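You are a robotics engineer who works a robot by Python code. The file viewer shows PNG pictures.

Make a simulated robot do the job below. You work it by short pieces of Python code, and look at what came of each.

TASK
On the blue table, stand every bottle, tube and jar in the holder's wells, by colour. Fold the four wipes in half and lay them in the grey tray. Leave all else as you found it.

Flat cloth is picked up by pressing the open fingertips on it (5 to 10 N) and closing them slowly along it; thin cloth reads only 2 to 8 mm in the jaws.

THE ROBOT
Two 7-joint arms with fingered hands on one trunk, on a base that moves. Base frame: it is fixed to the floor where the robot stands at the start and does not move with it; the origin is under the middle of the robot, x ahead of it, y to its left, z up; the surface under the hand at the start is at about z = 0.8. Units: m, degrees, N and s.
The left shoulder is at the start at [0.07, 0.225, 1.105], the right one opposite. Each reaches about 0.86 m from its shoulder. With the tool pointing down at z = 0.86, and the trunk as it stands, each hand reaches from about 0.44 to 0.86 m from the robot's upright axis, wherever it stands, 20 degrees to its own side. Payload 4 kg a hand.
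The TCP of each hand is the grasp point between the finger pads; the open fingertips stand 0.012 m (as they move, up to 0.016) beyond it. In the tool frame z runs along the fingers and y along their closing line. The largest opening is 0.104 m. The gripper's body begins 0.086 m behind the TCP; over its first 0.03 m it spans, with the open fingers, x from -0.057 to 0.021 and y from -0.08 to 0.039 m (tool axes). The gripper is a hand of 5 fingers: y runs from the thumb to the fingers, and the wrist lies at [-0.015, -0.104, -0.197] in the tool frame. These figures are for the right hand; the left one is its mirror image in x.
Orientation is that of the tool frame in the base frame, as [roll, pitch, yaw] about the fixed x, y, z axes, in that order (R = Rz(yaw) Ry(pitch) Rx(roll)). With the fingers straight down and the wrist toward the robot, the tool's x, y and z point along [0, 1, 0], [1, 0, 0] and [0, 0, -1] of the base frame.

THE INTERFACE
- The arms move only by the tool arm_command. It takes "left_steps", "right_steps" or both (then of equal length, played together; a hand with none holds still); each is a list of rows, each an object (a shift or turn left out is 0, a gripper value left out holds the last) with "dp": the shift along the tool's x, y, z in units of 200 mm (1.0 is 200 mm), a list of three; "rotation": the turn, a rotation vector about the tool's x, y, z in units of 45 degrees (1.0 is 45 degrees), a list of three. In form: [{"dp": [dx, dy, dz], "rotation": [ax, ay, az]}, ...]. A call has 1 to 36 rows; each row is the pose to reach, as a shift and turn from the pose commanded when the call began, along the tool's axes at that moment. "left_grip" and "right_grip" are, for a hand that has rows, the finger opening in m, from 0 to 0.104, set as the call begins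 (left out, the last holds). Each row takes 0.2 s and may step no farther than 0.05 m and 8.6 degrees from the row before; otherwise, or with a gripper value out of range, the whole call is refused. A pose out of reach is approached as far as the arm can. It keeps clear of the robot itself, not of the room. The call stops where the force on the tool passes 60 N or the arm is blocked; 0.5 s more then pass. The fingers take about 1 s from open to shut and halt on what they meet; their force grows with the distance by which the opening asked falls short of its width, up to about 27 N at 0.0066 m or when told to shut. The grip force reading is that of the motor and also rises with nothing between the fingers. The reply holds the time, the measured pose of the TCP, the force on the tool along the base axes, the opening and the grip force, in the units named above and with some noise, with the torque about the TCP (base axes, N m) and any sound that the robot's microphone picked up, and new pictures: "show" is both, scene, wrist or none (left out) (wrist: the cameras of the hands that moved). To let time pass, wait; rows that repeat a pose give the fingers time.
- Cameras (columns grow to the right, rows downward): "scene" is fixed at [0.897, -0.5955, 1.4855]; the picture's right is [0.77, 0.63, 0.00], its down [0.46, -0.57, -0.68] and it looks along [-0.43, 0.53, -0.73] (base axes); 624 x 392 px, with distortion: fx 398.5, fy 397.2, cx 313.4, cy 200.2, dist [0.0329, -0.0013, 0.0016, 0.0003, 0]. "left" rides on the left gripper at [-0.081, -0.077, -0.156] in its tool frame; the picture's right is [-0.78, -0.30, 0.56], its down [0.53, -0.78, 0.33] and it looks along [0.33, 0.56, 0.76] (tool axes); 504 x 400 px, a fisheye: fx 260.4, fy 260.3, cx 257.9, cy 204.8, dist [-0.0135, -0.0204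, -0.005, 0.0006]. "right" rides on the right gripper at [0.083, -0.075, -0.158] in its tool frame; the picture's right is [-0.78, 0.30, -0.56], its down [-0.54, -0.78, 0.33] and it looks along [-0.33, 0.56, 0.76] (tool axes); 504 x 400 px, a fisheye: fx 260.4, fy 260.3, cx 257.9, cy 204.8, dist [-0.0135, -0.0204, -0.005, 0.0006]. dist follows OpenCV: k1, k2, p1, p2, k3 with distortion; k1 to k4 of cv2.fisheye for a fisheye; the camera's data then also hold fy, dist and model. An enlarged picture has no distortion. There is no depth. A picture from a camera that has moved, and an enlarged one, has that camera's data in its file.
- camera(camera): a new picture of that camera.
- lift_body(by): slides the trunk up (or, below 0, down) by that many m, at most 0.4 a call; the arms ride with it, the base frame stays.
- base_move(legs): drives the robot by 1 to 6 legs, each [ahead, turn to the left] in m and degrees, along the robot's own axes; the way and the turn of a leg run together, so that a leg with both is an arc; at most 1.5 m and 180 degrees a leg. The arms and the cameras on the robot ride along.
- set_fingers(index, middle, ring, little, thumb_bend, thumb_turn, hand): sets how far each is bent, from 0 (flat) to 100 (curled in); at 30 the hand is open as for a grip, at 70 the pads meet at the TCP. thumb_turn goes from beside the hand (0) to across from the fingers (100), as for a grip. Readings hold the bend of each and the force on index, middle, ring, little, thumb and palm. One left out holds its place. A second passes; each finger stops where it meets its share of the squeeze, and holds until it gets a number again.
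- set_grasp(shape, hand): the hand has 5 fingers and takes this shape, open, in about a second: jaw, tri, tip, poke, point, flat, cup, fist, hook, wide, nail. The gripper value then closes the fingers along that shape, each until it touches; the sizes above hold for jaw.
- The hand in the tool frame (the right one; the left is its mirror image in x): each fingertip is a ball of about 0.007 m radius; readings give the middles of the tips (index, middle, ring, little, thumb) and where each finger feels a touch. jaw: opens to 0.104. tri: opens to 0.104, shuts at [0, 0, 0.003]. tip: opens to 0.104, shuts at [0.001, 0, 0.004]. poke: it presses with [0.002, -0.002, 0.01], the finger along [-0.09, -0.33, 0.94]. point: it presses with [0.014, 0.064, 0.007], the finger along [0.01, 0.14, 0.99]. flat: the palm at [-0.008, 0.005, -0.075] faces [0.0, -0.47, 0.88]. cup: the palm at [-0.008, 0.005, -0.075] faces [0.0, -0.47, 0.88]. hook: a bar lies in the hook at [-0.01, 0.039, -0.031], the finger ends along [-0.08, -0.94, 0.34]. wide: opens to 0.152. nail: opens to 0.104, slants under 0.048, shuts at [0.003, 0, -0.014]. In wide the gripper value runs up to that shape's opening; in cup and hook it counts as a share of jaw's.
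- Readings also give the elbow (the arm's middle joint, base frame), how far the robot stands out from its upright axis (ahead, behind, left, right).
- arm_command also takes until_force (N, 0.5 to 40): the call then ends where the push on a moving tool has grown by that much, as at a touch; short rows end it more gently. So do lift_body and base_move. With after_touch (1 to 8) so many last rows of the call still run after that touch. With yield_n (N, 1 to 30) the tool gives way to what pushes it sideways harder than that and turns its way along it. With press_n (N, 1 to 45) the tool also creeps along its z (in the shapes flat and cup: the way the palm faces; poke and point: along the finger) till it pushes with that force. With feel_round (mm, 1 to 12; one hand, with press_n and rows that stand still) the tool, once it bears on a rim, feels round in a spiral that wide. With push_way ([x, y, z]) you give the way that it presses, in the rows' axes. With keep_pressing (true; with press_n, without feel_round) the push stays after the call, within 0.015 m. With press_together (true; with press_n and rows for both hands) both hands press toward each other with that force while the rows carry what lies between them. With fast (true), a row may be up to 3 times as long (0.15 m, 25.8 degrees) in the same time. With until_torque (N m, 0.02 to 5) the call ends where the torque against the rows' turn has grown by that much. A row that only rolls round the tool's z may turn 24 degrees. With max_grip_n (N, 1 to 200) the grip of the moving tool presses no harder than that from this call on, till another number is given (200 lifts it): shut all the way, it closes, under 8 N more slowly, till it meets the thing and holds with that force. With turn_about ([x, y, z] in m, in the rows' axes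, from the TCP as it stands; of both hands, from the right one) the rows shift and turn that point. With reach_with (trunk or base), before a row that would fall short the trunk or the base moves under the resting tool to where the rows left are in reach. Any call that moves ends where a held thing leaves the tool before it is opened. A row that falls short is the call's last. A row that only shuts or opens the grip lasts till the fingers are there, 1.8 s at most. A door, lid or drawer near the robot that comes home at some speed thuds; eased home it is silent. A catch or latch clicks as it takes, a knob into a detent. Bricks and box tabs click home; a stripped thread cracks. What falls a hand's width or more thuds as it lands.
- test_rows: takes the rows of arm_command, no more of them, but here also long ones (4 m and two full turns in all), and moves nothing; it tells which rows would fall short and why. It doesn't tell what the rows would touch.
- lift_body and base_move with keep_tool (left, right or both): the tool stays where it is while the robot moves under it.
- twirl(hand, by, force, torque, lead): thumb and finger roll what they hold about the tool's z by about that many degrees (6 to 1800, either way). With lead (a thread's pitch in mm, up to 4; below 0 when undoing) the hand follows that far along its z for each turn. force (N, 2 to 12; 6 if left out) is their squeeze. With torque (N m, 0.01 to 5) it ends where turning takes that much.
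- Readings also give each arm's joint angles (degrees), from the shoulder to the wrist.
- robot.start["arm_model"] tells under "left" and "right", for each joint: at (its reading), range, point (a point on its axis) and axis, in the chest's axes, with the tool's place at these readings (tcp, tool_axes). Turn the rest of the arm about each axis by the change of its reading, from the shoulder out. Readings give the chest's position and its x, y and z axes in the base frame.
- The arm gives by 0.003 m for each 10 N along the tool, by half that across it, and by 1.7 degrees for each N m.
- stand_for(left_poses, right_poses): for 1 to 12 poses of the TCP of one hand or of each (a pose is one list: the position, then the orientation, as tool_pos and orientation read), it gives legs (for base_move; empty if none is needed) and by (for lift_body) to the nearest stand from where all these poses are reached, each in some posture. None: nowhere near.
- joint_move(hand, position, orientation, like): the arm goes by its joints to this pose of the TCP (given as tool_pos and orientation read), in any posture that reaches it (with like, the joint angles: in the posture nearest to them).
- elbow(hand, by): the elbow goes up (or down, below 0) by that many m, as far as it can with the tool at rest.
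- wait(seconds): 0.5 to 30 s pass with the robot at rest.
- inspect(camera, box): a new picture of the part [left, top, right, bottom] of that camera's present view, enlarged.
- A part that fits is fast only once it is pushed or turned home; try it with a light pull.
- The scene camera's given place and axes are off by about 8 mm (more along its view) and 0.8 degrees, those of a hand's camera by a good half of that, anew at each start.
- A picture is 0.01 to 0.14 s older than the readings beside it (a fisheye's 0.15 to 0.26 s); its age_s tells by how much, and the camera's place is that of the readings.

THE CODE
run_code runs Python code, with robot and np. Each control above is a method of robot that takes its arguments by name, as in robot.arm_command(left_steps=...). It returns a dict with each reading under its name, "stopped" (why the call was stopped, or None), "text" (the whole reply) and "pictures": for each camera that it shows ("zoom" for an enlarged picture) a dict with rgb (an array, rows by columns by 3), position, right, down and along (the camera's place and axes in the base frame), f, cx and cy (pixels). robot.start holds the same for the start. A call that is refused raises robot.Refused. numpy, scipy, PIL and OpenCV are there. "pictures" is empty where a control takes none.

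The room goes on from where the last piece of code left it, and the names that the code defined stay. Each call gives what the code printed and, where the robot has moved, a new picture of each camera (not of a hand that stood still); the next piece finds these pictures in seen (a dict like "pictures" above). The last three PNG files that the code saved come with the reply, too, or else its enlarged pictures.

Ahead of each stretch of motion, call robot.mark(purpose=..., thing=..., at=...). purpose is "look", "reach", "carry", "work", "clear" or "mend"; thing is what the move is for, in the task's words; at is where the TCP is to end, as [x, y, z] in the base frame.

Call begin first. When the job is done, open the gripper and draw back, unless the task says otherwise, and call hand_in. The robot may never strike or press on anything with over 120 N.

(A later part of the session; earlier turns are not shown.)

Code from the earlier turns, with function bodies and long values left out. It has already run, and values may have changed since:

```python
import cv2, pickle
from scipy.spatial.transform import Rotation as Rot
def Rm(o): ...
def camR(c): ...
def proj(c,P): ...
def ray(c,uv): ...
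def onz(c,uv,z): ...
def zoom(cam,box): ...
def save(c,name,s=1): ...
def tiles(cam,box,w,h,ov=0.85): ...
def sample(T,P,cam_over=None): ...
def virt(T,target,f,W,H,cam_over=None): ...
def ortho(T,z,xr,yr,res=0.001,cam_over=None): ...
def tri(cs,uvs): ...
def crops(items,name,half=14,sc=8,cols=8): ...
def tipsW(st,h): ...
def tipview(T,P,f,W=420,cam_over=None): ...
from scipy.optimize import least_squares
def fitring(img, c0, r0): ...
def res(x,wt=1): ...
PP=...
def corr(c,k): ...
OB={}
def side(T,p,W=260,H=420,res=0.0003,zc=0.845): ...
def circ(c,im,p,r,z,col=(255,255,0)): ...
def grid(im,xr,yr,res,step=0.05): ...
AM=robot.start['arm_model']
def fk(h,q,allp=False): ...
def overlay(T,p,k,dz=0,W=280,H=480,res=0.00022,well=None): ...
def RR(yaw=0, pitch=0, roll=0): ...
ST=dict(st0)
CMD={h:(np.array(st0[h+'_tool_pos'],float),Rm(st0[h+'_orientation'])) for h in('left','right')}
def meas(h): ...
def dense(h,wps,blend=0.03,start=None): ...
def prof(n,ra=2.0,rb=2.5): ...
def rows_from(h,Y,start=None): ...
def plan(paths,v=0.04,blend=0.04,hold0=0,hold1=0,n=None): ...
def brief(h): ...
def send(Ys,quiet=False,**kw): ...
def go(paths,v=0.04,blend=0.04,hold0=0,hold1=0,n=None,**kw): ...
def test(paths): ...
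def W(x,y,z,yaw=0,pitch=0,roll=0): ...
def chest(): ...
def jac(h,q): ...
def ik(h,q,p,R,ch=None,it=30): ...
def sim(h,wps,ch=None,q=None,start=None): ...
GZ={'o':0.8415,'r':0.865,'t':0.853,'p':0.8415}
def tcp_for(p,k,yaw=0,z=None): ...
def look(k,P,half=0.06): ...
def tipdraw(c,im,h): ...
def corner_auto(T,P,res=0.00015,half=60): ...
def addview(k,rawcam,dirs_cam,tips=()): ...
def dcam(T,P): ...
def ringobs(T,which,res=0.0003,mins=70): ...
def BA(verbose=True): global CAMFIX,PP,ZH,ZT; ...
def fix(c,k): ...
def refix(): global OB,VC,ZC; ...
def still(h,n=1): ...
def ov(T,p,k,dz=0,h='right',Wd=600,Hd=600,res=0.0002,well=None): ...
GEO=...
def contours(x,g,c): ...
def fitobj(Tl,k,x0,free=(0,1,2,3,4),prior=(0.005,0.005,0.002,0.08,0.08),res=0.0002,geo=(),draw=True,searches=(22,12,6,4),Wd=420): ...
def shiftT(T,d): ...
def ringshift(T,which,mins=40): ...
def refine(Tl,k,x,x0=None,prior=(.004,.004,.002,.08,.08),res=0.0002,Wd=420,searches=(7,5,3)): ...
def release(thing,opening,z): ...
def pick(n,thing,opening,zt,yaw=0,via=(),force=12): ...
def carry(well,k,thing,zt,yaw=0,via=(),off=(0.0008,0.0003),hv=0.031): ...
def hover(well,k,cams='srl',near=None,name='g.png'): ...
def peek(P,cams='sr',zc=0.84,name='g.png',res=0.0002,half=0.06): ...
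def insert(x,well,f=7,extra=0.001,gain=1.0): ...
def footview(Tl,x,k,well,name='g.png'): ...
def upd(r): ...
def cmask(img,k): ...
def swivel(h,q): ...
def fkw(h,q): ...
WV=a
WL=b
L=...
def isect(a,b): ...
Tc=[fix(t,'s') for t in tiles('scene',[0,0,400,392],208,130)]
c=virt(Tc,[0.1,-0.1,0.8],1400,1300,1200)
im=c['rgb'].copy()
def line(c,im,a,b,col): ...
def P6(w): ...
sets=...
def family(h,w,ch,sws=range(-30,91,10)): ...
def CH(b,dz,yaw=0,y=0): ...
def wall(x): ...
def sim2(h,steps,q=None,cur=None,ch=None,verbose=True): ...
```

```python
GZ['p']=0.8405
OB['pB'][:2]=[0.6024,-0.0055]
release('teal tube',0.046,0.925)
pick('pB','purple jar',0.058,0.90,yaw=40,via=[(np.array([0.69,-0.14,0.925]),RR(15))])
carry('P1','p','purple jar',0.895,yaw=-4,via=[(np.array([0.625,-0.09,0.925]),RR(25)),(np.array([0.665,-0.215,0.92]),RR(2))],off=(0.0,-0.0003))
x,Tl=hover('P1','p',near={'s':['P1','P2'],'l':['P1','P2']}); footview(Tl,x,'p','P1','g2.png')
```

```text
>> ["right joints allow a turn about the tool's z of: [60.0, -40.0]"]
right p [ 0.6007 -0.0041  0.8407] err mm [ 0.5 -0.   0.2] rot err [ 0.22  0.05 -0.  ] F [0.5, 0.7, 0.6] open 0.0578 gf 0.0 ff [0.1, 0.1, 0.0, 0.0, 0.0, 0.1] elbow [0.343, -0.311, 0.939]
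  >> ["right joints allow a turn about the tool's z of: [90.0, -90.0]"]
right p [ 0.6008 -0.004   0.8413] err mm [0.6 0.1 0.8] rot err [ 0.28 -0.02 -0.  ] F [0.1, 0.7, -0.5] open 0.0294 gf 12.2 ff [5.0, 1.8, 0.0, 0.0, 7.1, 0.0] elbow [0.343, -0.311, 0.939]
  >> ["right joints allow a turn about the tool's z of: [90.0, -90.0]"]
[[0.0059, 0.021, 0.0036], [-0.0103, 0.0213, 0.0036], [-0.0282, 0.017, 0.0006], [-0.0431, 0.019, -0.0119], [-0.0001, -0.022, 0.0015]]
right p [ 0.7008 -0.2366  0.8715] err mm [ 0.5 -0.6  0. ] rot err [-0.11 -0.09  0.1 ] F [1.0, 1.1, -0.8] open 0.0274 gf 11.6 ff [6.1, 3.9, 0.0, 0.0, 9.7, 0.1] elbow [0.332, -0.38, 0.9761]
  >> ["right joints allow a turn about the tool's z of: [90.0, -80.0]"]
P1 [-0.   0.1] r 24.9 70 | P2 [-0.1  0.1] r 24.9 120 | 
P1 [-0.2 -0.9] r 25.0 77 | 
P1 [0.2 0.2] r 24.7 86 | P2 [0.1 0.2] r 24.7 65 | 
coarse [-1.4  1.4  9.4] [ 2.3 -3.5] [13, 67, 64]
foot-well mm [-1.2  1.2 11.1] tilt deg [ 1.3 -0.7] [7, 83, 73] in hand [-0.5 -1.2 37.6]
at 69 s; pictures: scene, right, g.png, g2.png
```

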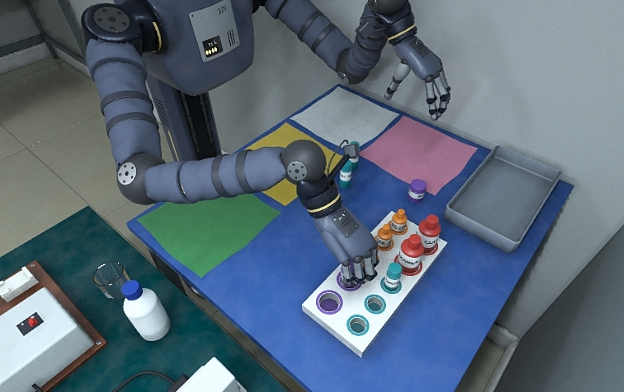

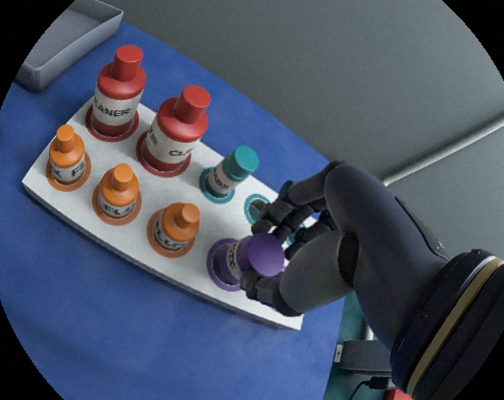

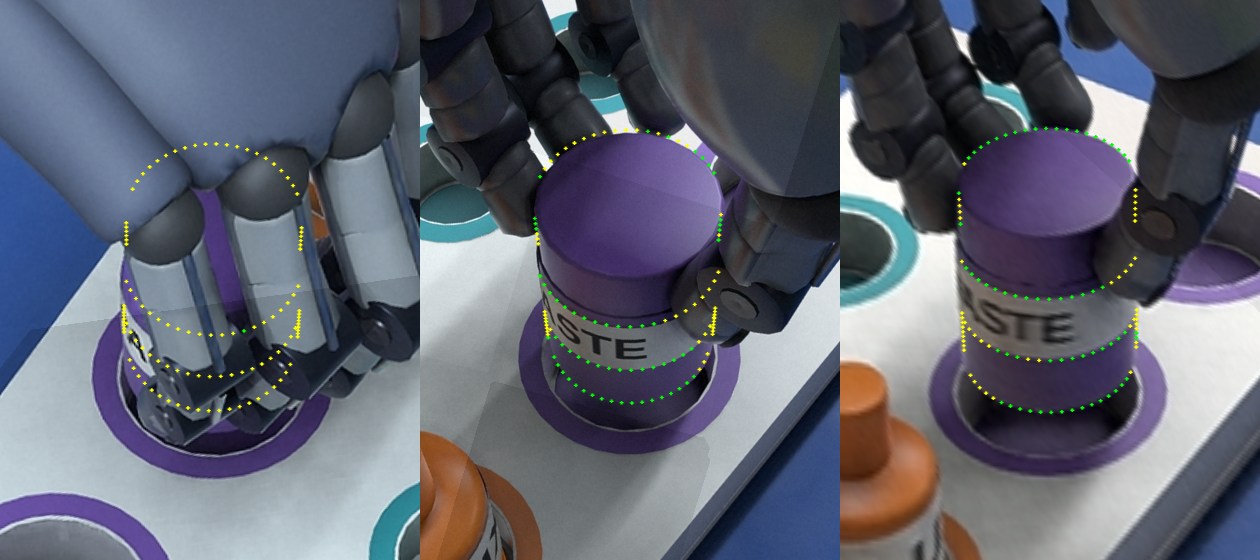

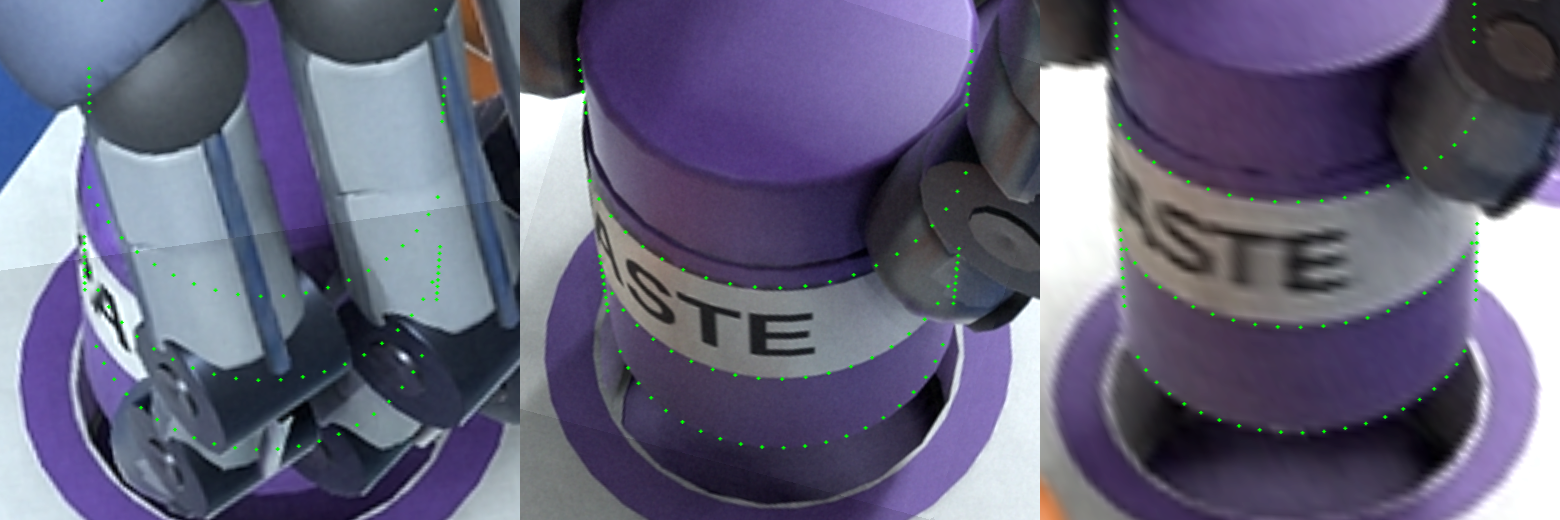

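```python
xx=np.r_[PP['P1']+[0.0004,-0.001,0.0077],np.radians([1.3,-0.7])]
for TT in (Tl,Tl[:2],[Tl[0],Tl[2]]):
    x2,im,m=refine(TT,'p',xx,prior=(.004,.004,.0002,.08,.08),searches=(7,5,3)); print(((x2[:3]-PP['P1'])*1000).round(1),np.degrees(x2[3:]).round(1),m)
x2,im,m=refine(Tl,'p',xx,prior=(.004,.004,.0002,.08,.08),searches=(7,5,3))
footview(Tl,xx,'p','P1','g.png'); footview(Tl,x2,'p','P1','g2.png')
```

```text
[-1.2  1.1 11.1] [ 1.4 -0.7] [7, 82, 72]
[-0.6 -0.1  7.1] [ 2.8 -3. ] [12, 70]
[ 0.1 -2.   8. ] [ 2.8 -0.3] [15, 75]
at 69 s; pictures: g.png, g2.png
```

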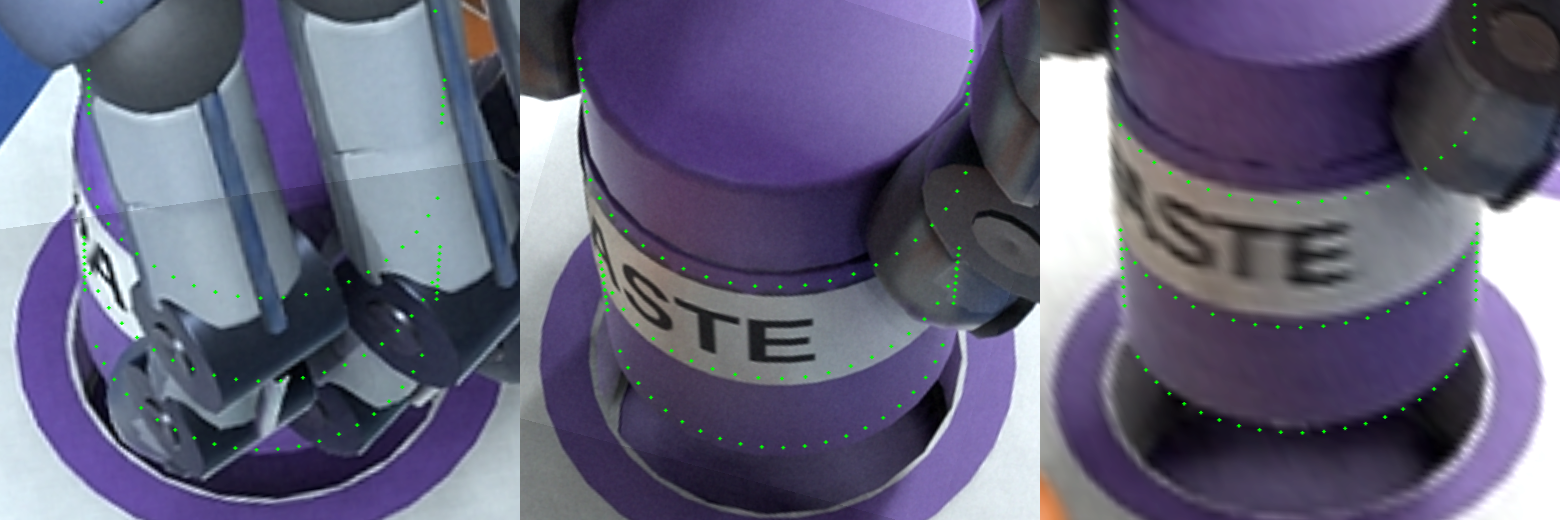

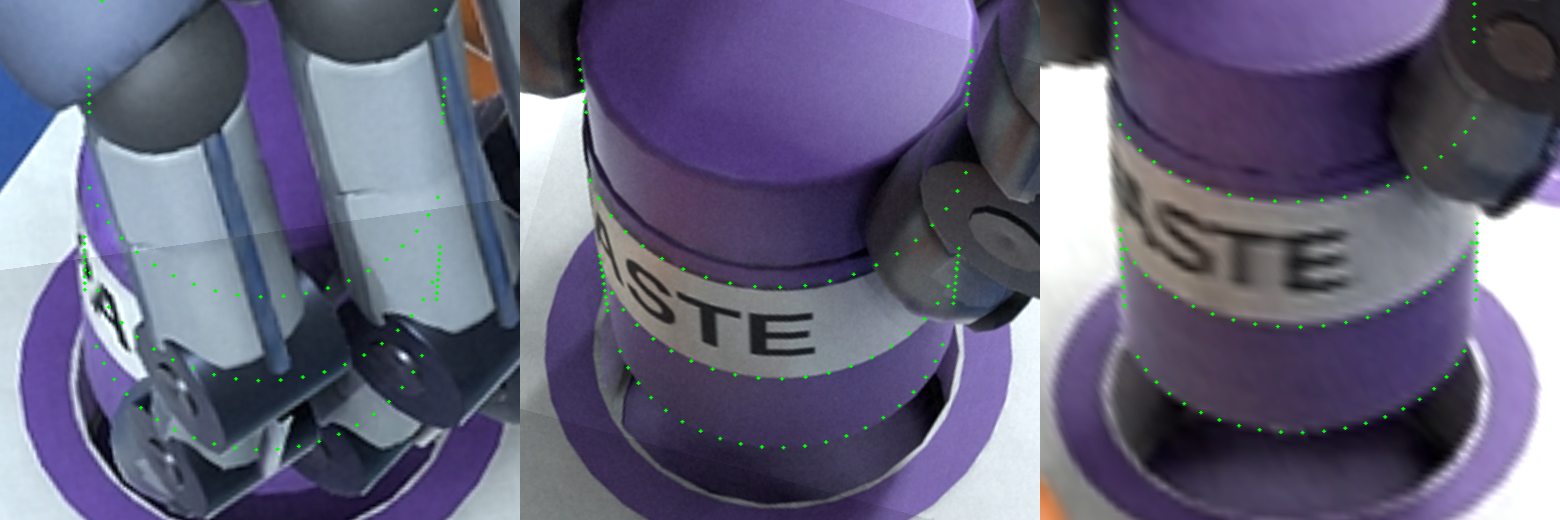

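```python
x=np.r_[PP['P1']+[-0.0001,-0.0009,0.0076],np.radians([1.5,-1.0])]
ok=insert(x,'P1'); print(ok); peek(PP['P1'],zc=0.835,res=0.0002)
```

```text
right p [ 0.6995 -0.2341  0.8469] err mm [0.1 0.2 2.5] rot err [-0.12 -0.23  0.12] F [-0.6, -0.5, 3.4] open 0.0274 gf 12.4 ff [6.7, 4.4, 0.0, 0.1, 10.0, 0.1] elbow [0.324, -0.381, 0.963]
  >> ["right joints allow a turn about the tool's z of: [90.0, -80.0]"]
went down 0.0246 of 0.026 t 70.8
True
at 71 s; pictures: scene, right, g.png
```

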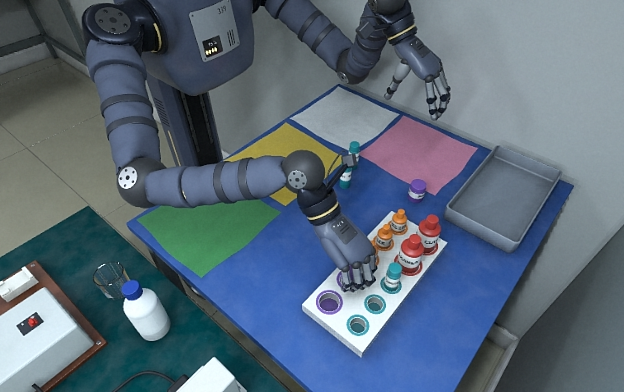

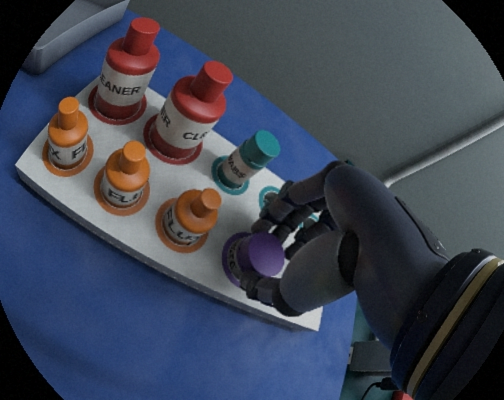

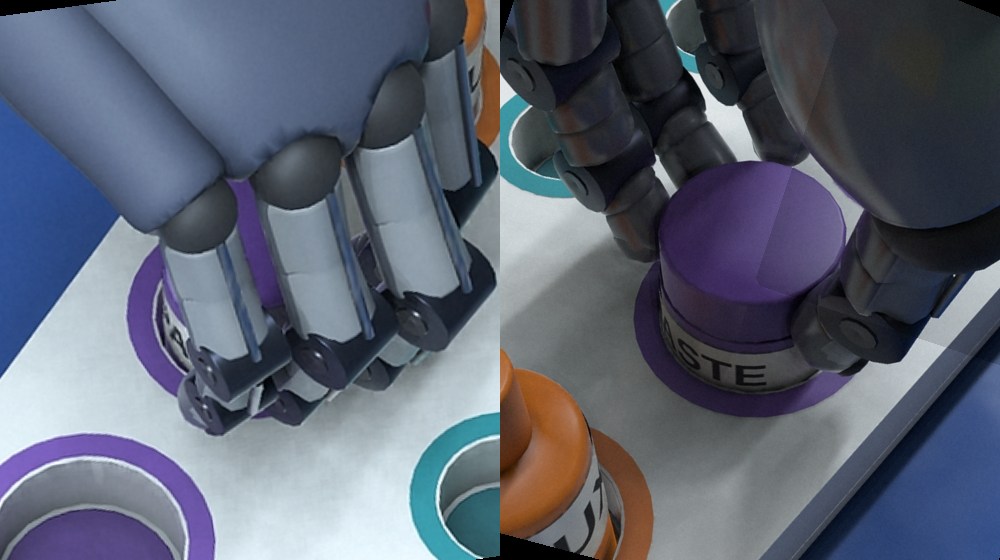

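```python
for park in (W(.74,.19,1.03,5,18),W(.76,.17,1.03,5,15),W(.74,.16,1.06,5,20),W(.78,.2,1.0,8,10)):
    q,cur,ch=sim2('left',[park]); print('  cam',(park[0]+park[1]@np.array([-0.081,-0.077,-0.156])).round(3),'thumb',(park[0]+park[1]@np.array([0,-0.03,0])).round(3))
t,R=tcp_for(OB['pA'],'p',25); print('right cam at pA',t+R@np.array([0.083,-0.075,-0.158]))
pk=W(.76,.17,1.03,5,15)
r=test({'left':[pk,pk,pk,pk],'right':[W(.70,-.234,.93,0),(t+[0,0,.09],R),(t,R),(t+[0,0,.09],R)]}); print(r['text'])
```

```text
[0.74 0.19 1.03] q [ 63  11 -21  80   9 -85  21] sw 24 e 0.000 elb [0.37 0.28 0.98] wall 0.030 tab 0.094 chest 0.076 lim 4
  cam [0.626 0.099 1.155] thumb [0.712 0.188 1.021]
[0.76 0.17 1.03] q [ 68   8 -22  70   9 -84  21] sw 24 e 0.000 elb [0.38 0.26 1.  ] wall 0.047 tab 0.097 chest 0.076 lim 4
  cam [0.653 0.079 1.161] thumb [0.731 0.167 1.022]
[0.74 0.16 1.06] q [ 67   8 -23  79   7 -87  23] sw 25 e 0.000 elb [0.38 0.26 0.99] wall 0.046 tab 0.097 chest 0.076 lim 4
  cam [0.622 0.068 1.18 ] thumb [0.712 0.158 1.05 ]
[0.78 0.2  1.  ] q [ 71   8 -21  59  10 -81  20] sw 23 e 0.000 elb [0.39 0.26 1.01] wall 0.044 tab 0.095 chest 0.076 lim 4
  cam [0.689 0.105 1.14 ] thumb [0.751 0.196 0.995]
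right cam at pA [0.579  0.1014 0.9985]
every row is in reach
left fingertips at the last pose, as now bent (base frame): [[0.817, 0.169, 1.042], [0.817, 0.186, 1.041], [0.815, 0.203, 1.046], [0.806, 0.217, 1.063], [0.704, 0.165, 1.013]]
right fingertips at the last pose, as now bent (base frame): [[0.698, 0.072, 0.927], [0.706, 0.057, 0.927], [0.707, 0.039, 0.93], [0.715, 0.026, 0.943], [0.662, 0.048, 0.928]]
at 71 s; pictures: scene
```

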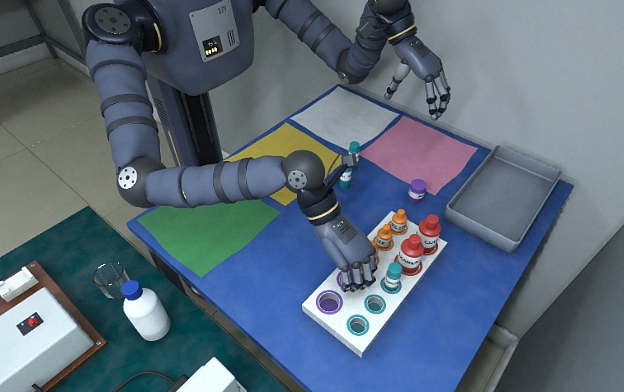

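```python
p,R=CMD['right']; t=np.r_[p[:2],0.922]; pk=W(.76,.175,1.03,5,15)
robot.mark(purpose='clear',thing='purple jar',at=t.tolist())
r=go({'right':[t],'left':[pk]},v=0.035,hold0=1,right_grip=0.046,left_grip=0.05)
print(ST['left_joint angles'],swivel('left',ST['left_joint angles']),ST['stands out'])
```

```text
right p [ 0.6998 -0.2343  0.9225] err mm [0.4 0.  0.5] rot err [-0.12 -0.13  0.11] F [-0.1, -1.0, -1.2] open 0.0446 gf 0.1 ff [0.0, 0.1, 0.0, 0.0, 0.1, 0.1] elbow [0.341, -0.379, 0.995]
left p [0.76   0.1752 1.0301] err mm [0.  0.2 0.1] rot err [-0. -0. -0.] F [-1.3, -1.1, -0.9] open 0.0502 gf 0.0 ff [0.1, 0.0, 0.1, 0.1, 0.0, 0.1] elbow [0.381, 0.281, 1.0079]
  >> ["left joints allow a turn about the tool's z of: [80.0, -70.0]", "right joints allow a turn about the tool's z of: [100.0, -80.0]"]
[69.4, 11.3, -27.2, 70.4, 14.2, -83.2, 24.7] 29.72234187143299 [0.82, 0.27, 0.35, 0.46]
at 74 s; pictures: scene, right, left
```

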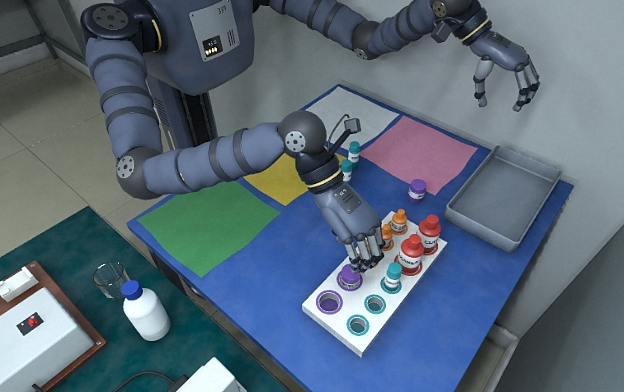

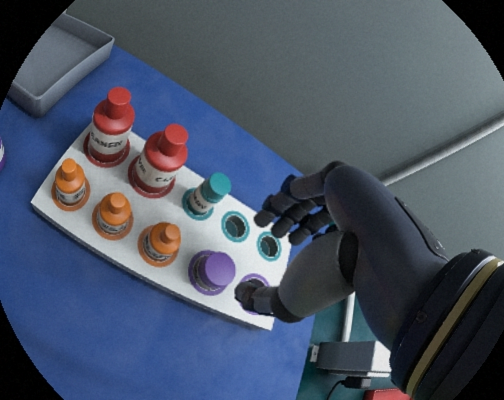

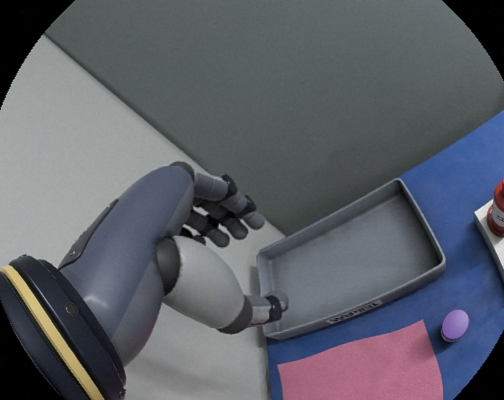

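```python
pick('pA','purple jar',0.058,0.905,yaw=20,via=[(np.array([0.675,-0.09,0.925]),RR(8))])
Tg=look('r',[*OB['pA'][:2],0.83])[0]; x_,g,im,m=fitobj([Tg],'p',[*OB['pA'][:2],0.801,0.02,-0.0],prior=(.005,.005,.001,.1,.1)); print(x_,m)
carry('P2','p','purple jar',0.90,yaw=0,via=[(np.array([0.672,-0.01,0.93]),RR(15)),(np.array([0.675,-0.23,0.93]),RR(3))],off=(0.0,-0.0))
def hover(well,k,cams='sr',near=None,name='g.png'):
    p,R=meas('right'); Tl=[]; x0=np.r_[p+R@np.array([-0.002,0.0005,GZ[k]-0.7995]),0.025,-0.015]
    for c in cams:
        T,raw=look(c,PP[well]+[0,0,0.025],0.08); ds,ob=ringshift(T,(near or {}).get(c,[well]))
        d=np.zeros(3) if ds is None else ds.mean(0); Tl.append(shiftT(T,d))
    x,g,im,m=fitobj(Tl,k,x0,prior=(.003,.003,.0003,.05,.05),searches=(14,9,6)); print('coarse',((x[:3]-PP[well])*1000).round(1),np.degrees(x[3:]).round(1),m)
    x,im,m=refine(Tl,k,x,x0,prior=(.003,.003,.0003,.05,.05)); save(im,name)
    print('foot-well mm',((x[:3]-PP[well])*1000).round(1),'tilt deg',np.degrees(x[3:]).round(1),m,'in hand',((R.T@(x[:3]-p))*1000).round(1))
    return x,Tl
x,Tl=hover('P2','p',near={'s':['P2','T3']}); footview(Tl,x,'p','P2','g2.png')
```

```text
right p [0.6817 0.0581 0.8403] err mm [-0.5  0.1 -0.2] rot err [-0.03  0.09  0.  ] F [-0.4, -0.5, 1.4] open 0.0568 gf 0.0 ff [0.1, 0.0, 0.0, 0.0, 0.0, 0.1] elbow [0.375, -0.209, 0.979]
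  >> ["right joints allow a turn about the tool's z of: [60.0, -60.0]"]
right p [0.6821 0.0581 0.8404] err mm [-0.1  0.1 -0.1] rot err [-0.03  0.09  0.  ] F [0.2, -1.2, 1.2] open 0.0281 gf 8.9 ff [3.7, 2.8, 0.0, 0.1, 6.6, 0.0] elbow [0.375, -0.209, 0.979]
  >> ["right joints allow a turn about the tool's z of: [60.0, -60.0]"]
[[0.0067, 0.0195, 0.0044], [-0.0105, 0.0212, 0.0047], [-0.0281, 0.0149, -0.0001], [-0.0426, 0.017, -0.0116], [0.0002, -0.0229, 0.0018]]
[ 0.6817  0.0549  0.8026  0.0211 -0.007 ] [78]
right p [ 0.6989 -0.2989  0.8711] err mm [ 0.3 -0.9 -0.4] rot err [0.1 0.  0.1] F [-0.8, -1.0, -0.5] open 0.0244 gf 6.9 ff [3.2, 3.4, 0.0, 0.0, 6.2, 0.0] elbow [0.313, -0.409, 0.977]
  >> ["right joints allow a turn about the tool's z of: [100.0, -70.0]"]
P2 [-0.  -0.1] r 24.8 67 | T3 [-0.1  0.1] r 19.9 120 | 
P2 [-0.2 -1.3] r 25.1 77 | 
coarse [-1.9 -3.3  7.4] [1.5 1.1] [12, 66]
foot-well mm [-1.6 -2.7  7.2] tilt deg [1.4 0.7] [7, 69] in hand [-4.4 -1.2 41. ]
at 81 s; pictures: scene, right, g.png, g2.png
```

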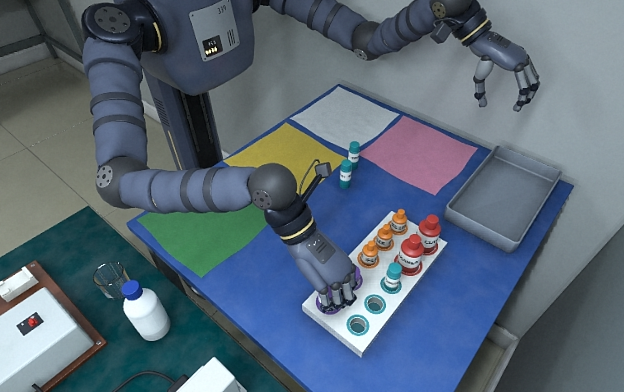

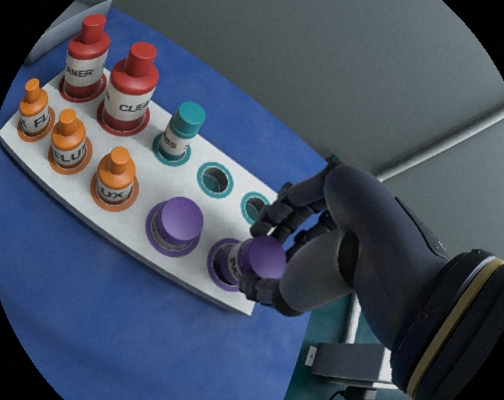

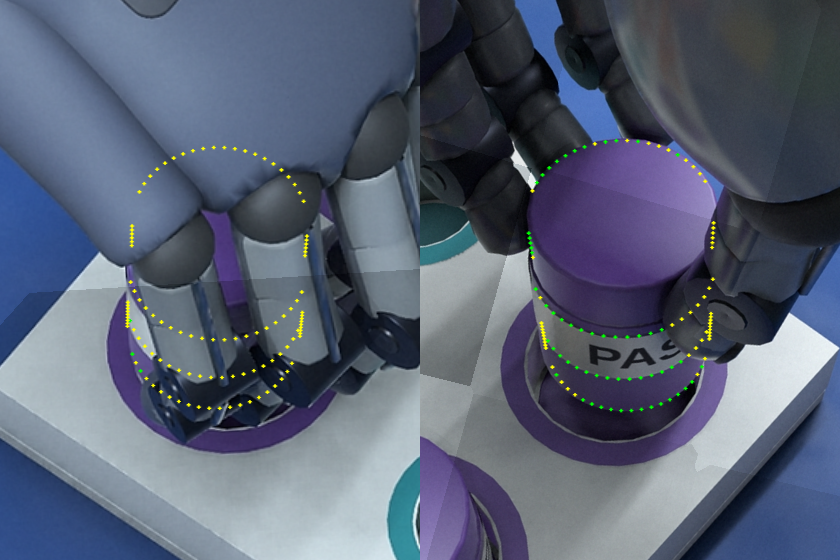

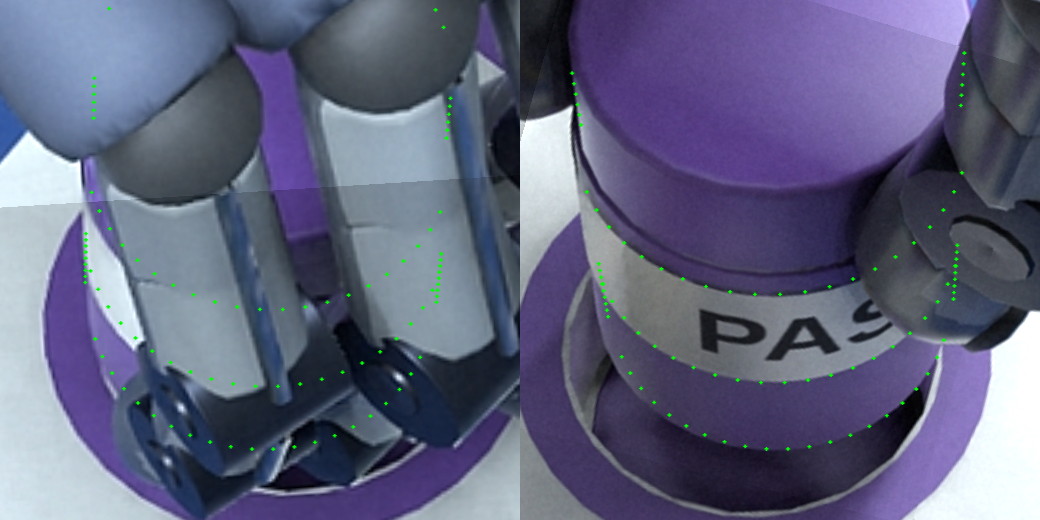

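```python
ims=[]
for T in Tl:
    P=x[:3]+[0,0,0.0]; c=virt(T,P,np.linalg.norm(P-T[0]['position'])/0.00006,800,800); im=(255*(c['rgb']/255.)**0.6).astype(np.uint8)
    for uu in proj(c,contours(x,GEO['p'],c)[0]): cv2.circle(im,(int(uu[0]*16),int(uu[1]*16)),20,(0,255,0),-1,cv2.LINE_AA,4)
    ims.append(im)
save(np.hstack(ims),'g.png'); print(ST['right_fingertips'])
```

```text
[[0.0059, 0.0193, 0.0042], [-0.0111, 0.0202, 0.0036], [-0.0276, 0.0126, 0.0003], [-0.0417, 0.0158, -0.0118], [0.0003, -0.0228, 0.0028]]
at 81 s; pictures: g.png
```

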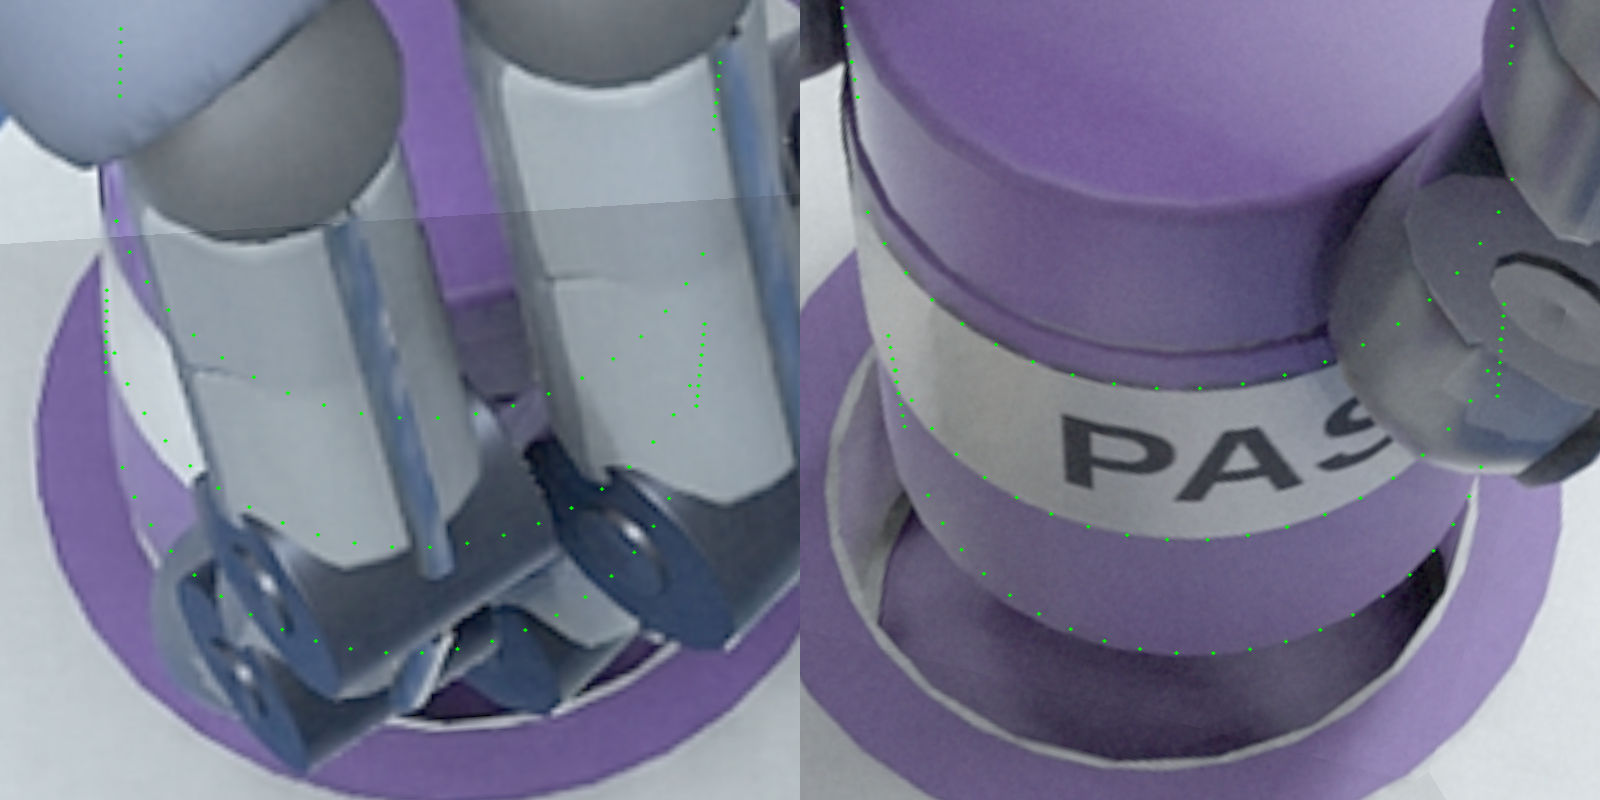

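```python
x=np.r_[PP['P2']+[-0.0008,-0.0033,0.0054],np.radians([1.4,0.5])]
def insert(x,well,f=7,extra=0.001,gain=1.0):
    p0,R=CMD['right']; pm,_=meas('right'); ax=np.array([x[3],x[4],1.]); ax/=np.linalg.norm(ax)
    rv=np.cross(ax,[0,0,1.])*gain; Q=Rot.from_rotvec(rv).as_matrix()
    d=(Q@(pm-x[:3])-(pm-x[:3]))+np.r_[PP[well][:2]-x[:2],0]; gap=x[2]-ZH
    a=p0+d-[0,0,max(gap-0.005,0)]; b=p0+d-[0,0,gap+0.0183+extra]; rl=R.T@rv
    Y=np.array([np.r_[p,rl] for p in [a+(b-a)*s for s in (0,0.15,0.45,0.75,1)]])
    r=send({'right':Y},until_force=f); dn=pm[2]-meas('right')[0][2]; print('went down',round(dn,4),'of',round(gap+0.0183,4),'t',ST['time'])
    return dn>gap+0.015 and not r['stopped']
ok=insert(x,'P2'); print(ok); peek(PP['P2'],zc=0.835,res=0.0002)
```

```text
right p [ 0.6983 -0.295   0.8473] err mm [-0.   0.1  0.5] rot err [-0.1  -0.1   0.09] F [0.5, 0.8, 0.1] open 0.0241 gf 6.3 ff [3.4, 3.4, 0.0, 0.0, 6.9, 0.0] elbow [0.305, -0.412, 0.966]
  >> ["right joints allow a turn about the tool's z of: [100.0, -70.0]"]
went down 0.0238 of 0.0238 t 83.0
True
at 83 s; pictures: scene, right, g.png
```

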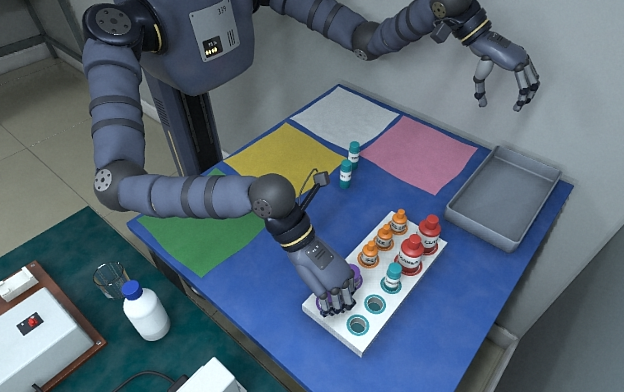

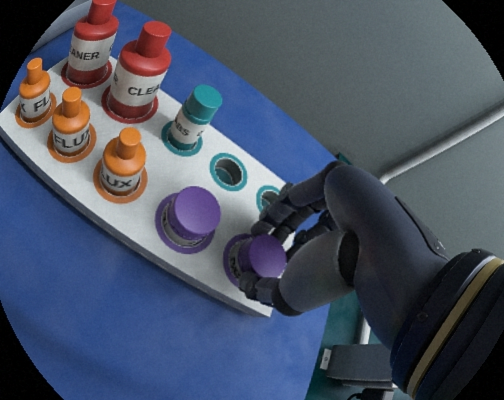

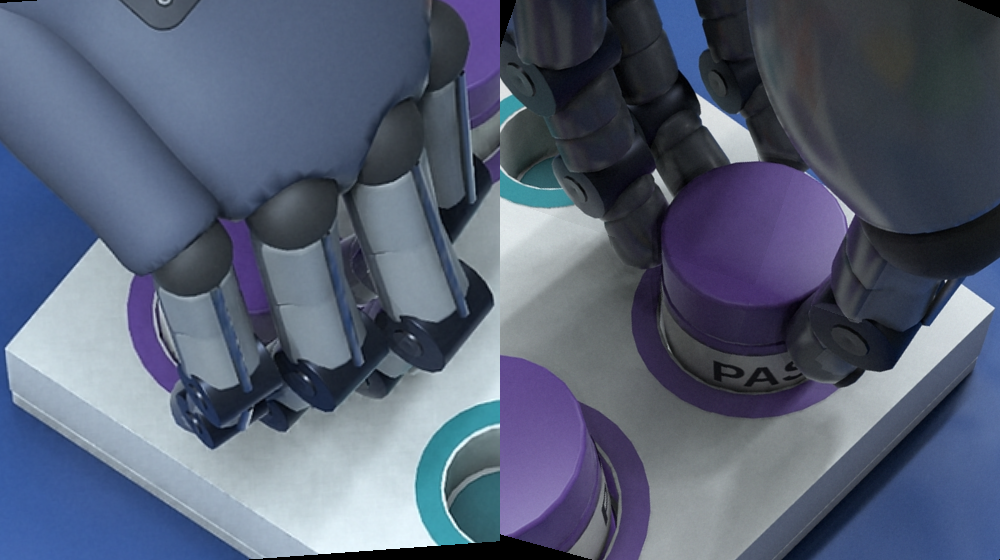

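```python
release('purple jar',0.052,0.89)
pick('tB','teal tube',0.052,0.905,yaw=20,via=[(np.array([0.64,-0.22,0.905]),RR(6))])
carry('T2','t','teal tube',0.905,yaw=0,via=[(np.array([0.62,-0.15,0.925]),RR(12)),(np.array([0.69,-0.25,0.925]),RR(3))],off=(0.0,-0.0003))
x,Tl=hover('T2','t',near={'s':['T2','T3']}); footview(Tl,x,'t','T2','g2.png')
```

```text
>> ["right joints allow a turn about the tool's z of: [100.0, -70.0]"]
right p [ 0.5285 -0.0128  0.8533] err mm [0.1 0.5 0.3] rot err [-0.06 -0.13  0.  ] F [-0.2, 1.9, 0.9] open 0.0505 gf 0.1 ff [0.1, 0.0, 0.1, 0.0, 0.0, 0.1] elbow [0.328, -0.325, 0.923]
  >> ["right joints allow a turn about the tool's z of: [40.0, -200.0]"]
right p [ 0.5286 -0.013   0.8529] err mm [ 0.2  0.3 -0.1] rot err [-0.06 -0.13 -0.1 ] F [-0.4, 1.2, 0.7] open 0.0175 gf 8.5 ff [5.2, 4.2, 0.1, 0.0, 9.3, 0.1] elbow [0.328, -0.325, 0.923]
  >> ["right joints allow a turn about the tool's z of: [40.0, -200.0]"]
[[0.006, 0.0154, 0.0042], [-0.0104, 0.0158, 0.0049], [-0.0279, 0.0087, -0.0003], [-0.0418, 0.0106, -0.0117], [0.0007, -0.018, 0.0035]]
right p [ 0.7664 -0.2485  0.8845] err mm [0.4 0.2 0.5] rot err [ 0.1 -0.2 -0. ] F [-0.8, 0.4, 0.8] open 0.0162 gf 12.0 ff [6.1, 5.5, 0.0, 0.0, 11.1, 0.1] elbow [0.367, -0.335, 1.01]
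  >> ["right joints allow a turn about the tool's z of: [60.0, -40.0]"]
T2 [-0.1 -0. ] r 19.9 78 | T3 [-0.1  0. ] r 19.9 120 | 
T2 [-0.  -0.5] r 20.1 91 | 
coarse [-0.7 -1.7  8.5] [ 1.8 -0.1] [15, 77]
foot-well mm [-0.2 -1.8  8.1] tilt deg [1.5 0.2] [19, 70] in hand [-4.4  0.1 53.6]
at 92 s; pictures: scene, right, g.png, g2.png
```

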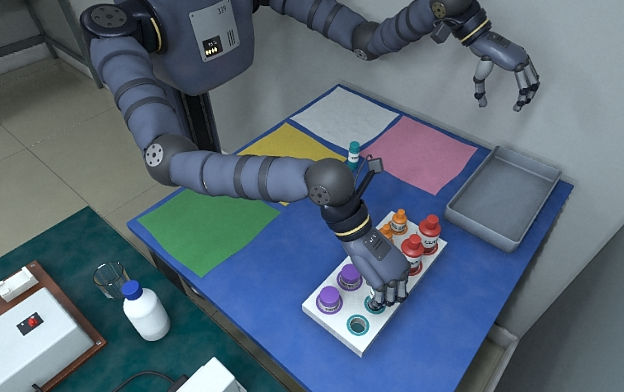

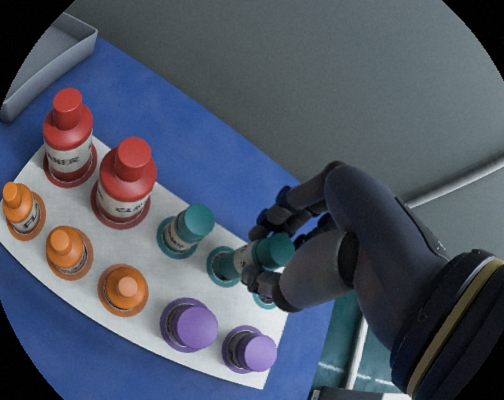

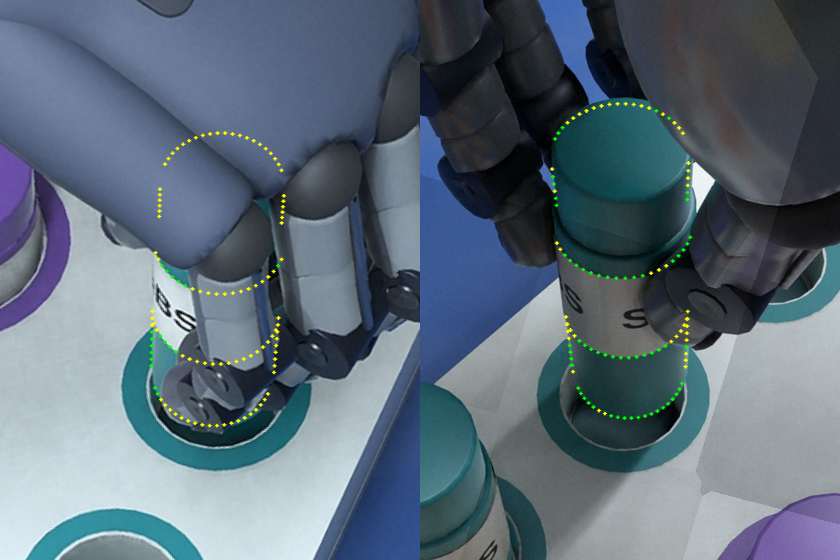

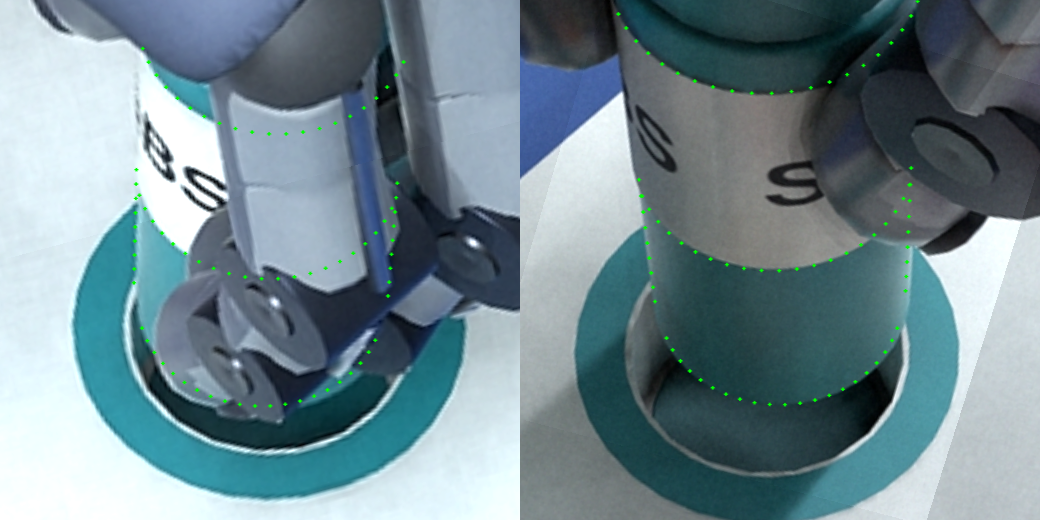

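```python
x[:3]+=[0.0003,-0.0002,-0.0005]
ok=insert(x,'T2'); print(ok); peek(PP['T2'],zc=0.845,res=0.00022,name='g0.png')
if ok:
    release('teal tube',0.044,0.915)
    pick('tA','teal tube',0.052,0.905,yaw=25,via=[(np.array([0.665,-0.235,0.92]),RR(4))])
    carry('T3','t','teal tube',0.905,yaw=0,via=[(np.array([0.61,-0.17,0.92]),RR(12)),(np.array([0.68,-0.30,0.92]),RR(3))],off=(0.0,0.0005))
    x,Tl=hover('T3','t'); footview(Tl,x,'t','T3','g2.png')
```

```text
right p [ 0.7646 -0.2467  0.8582] err mm [0.1 0.2 1.2] rot err [ 0.13  0.1  -0.  ] F [1.4, -0.2, 0.5] open 0.0162 gf 11.5 ff [6.2, 5.6, 0.1, 0.0, 11.4, 0.0] elbow [0.36, -0.34, 0.996]
  >> ["right joints allow a turn about the tool's z of: [60.0, -40.0]"]
went down 0.0263 of 0.026 t 93.9
True
  >> ["right joints allow a turn about the tool's z of: [60.0, -40.0]"]
right p [0.5039 0.0532 0.8527] err mm [-0.4  0.  -0.3] rot err [-0.14 -0.18  0.  ] F [0.9, 0.3, 1.3] open 0.0502 gf 0.1 ff [0.1, 0.1, 0.0, 0.1, 0.1, 0.0] elbow [0.345, -0.283, 0.931]
  >> ["right joints allow a turn about the tool's z of: [40.0, -200.0]"]
right p [0.5044 0.0535 0.853 ] err mm [0.1 0.3 0. ] rot err [-0.01 -0.22  0.  ] F [0.5, 0.0, 1.3] open 0.0198 gf 8.6 ff [3.6, 2.9, 0.0, 0.1, 6.7, 0.0] elbow [0.345, -0.283, 0.932]
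  >> ["right joints allow a turn about the tool's z of: [40.0, -200.0]"]
[[0.0064, 0.0166, 0.0048], [-0.0104, 0.0183, 0.0039], [-0.0264, 0.0115, -0.0006], [-0.0429, 0.0145, -0.0123], [0.0008, -0.0175, 0.0024]]
right p [ 0.7646 -0.3018  0.8842] err mm [-0.  -0.6  0.2] rot err [-0.3  0.  -0.1] F [0.9, 0.2, -1.7] open 0.0182 gf 12.5 ff [6.1, 5.5, 0.0, 0.1, 10.9, 0.1] elbow [0.359, -0.358, 1.016]
  >> ["right joints allow a turn about the tool's z of: [60.0, -30.0]"]
T3 [-0.1 -0.1] r 19.8 78 | 
T3 [-0.5 -1. ] r 20.1 92 | 
coarse [ 0.1 -0.2  8. ] [ 1.8 -1.3] [12, 71]
foot-well mm [ 0.2 -0.3  7.7] tilt deg [ 1.9 -1.2] [17, 75] in hand [-2.5  1.1 53.8]
at 104 s; pictures: scene, right, g0.png, g.png, g2.png
```

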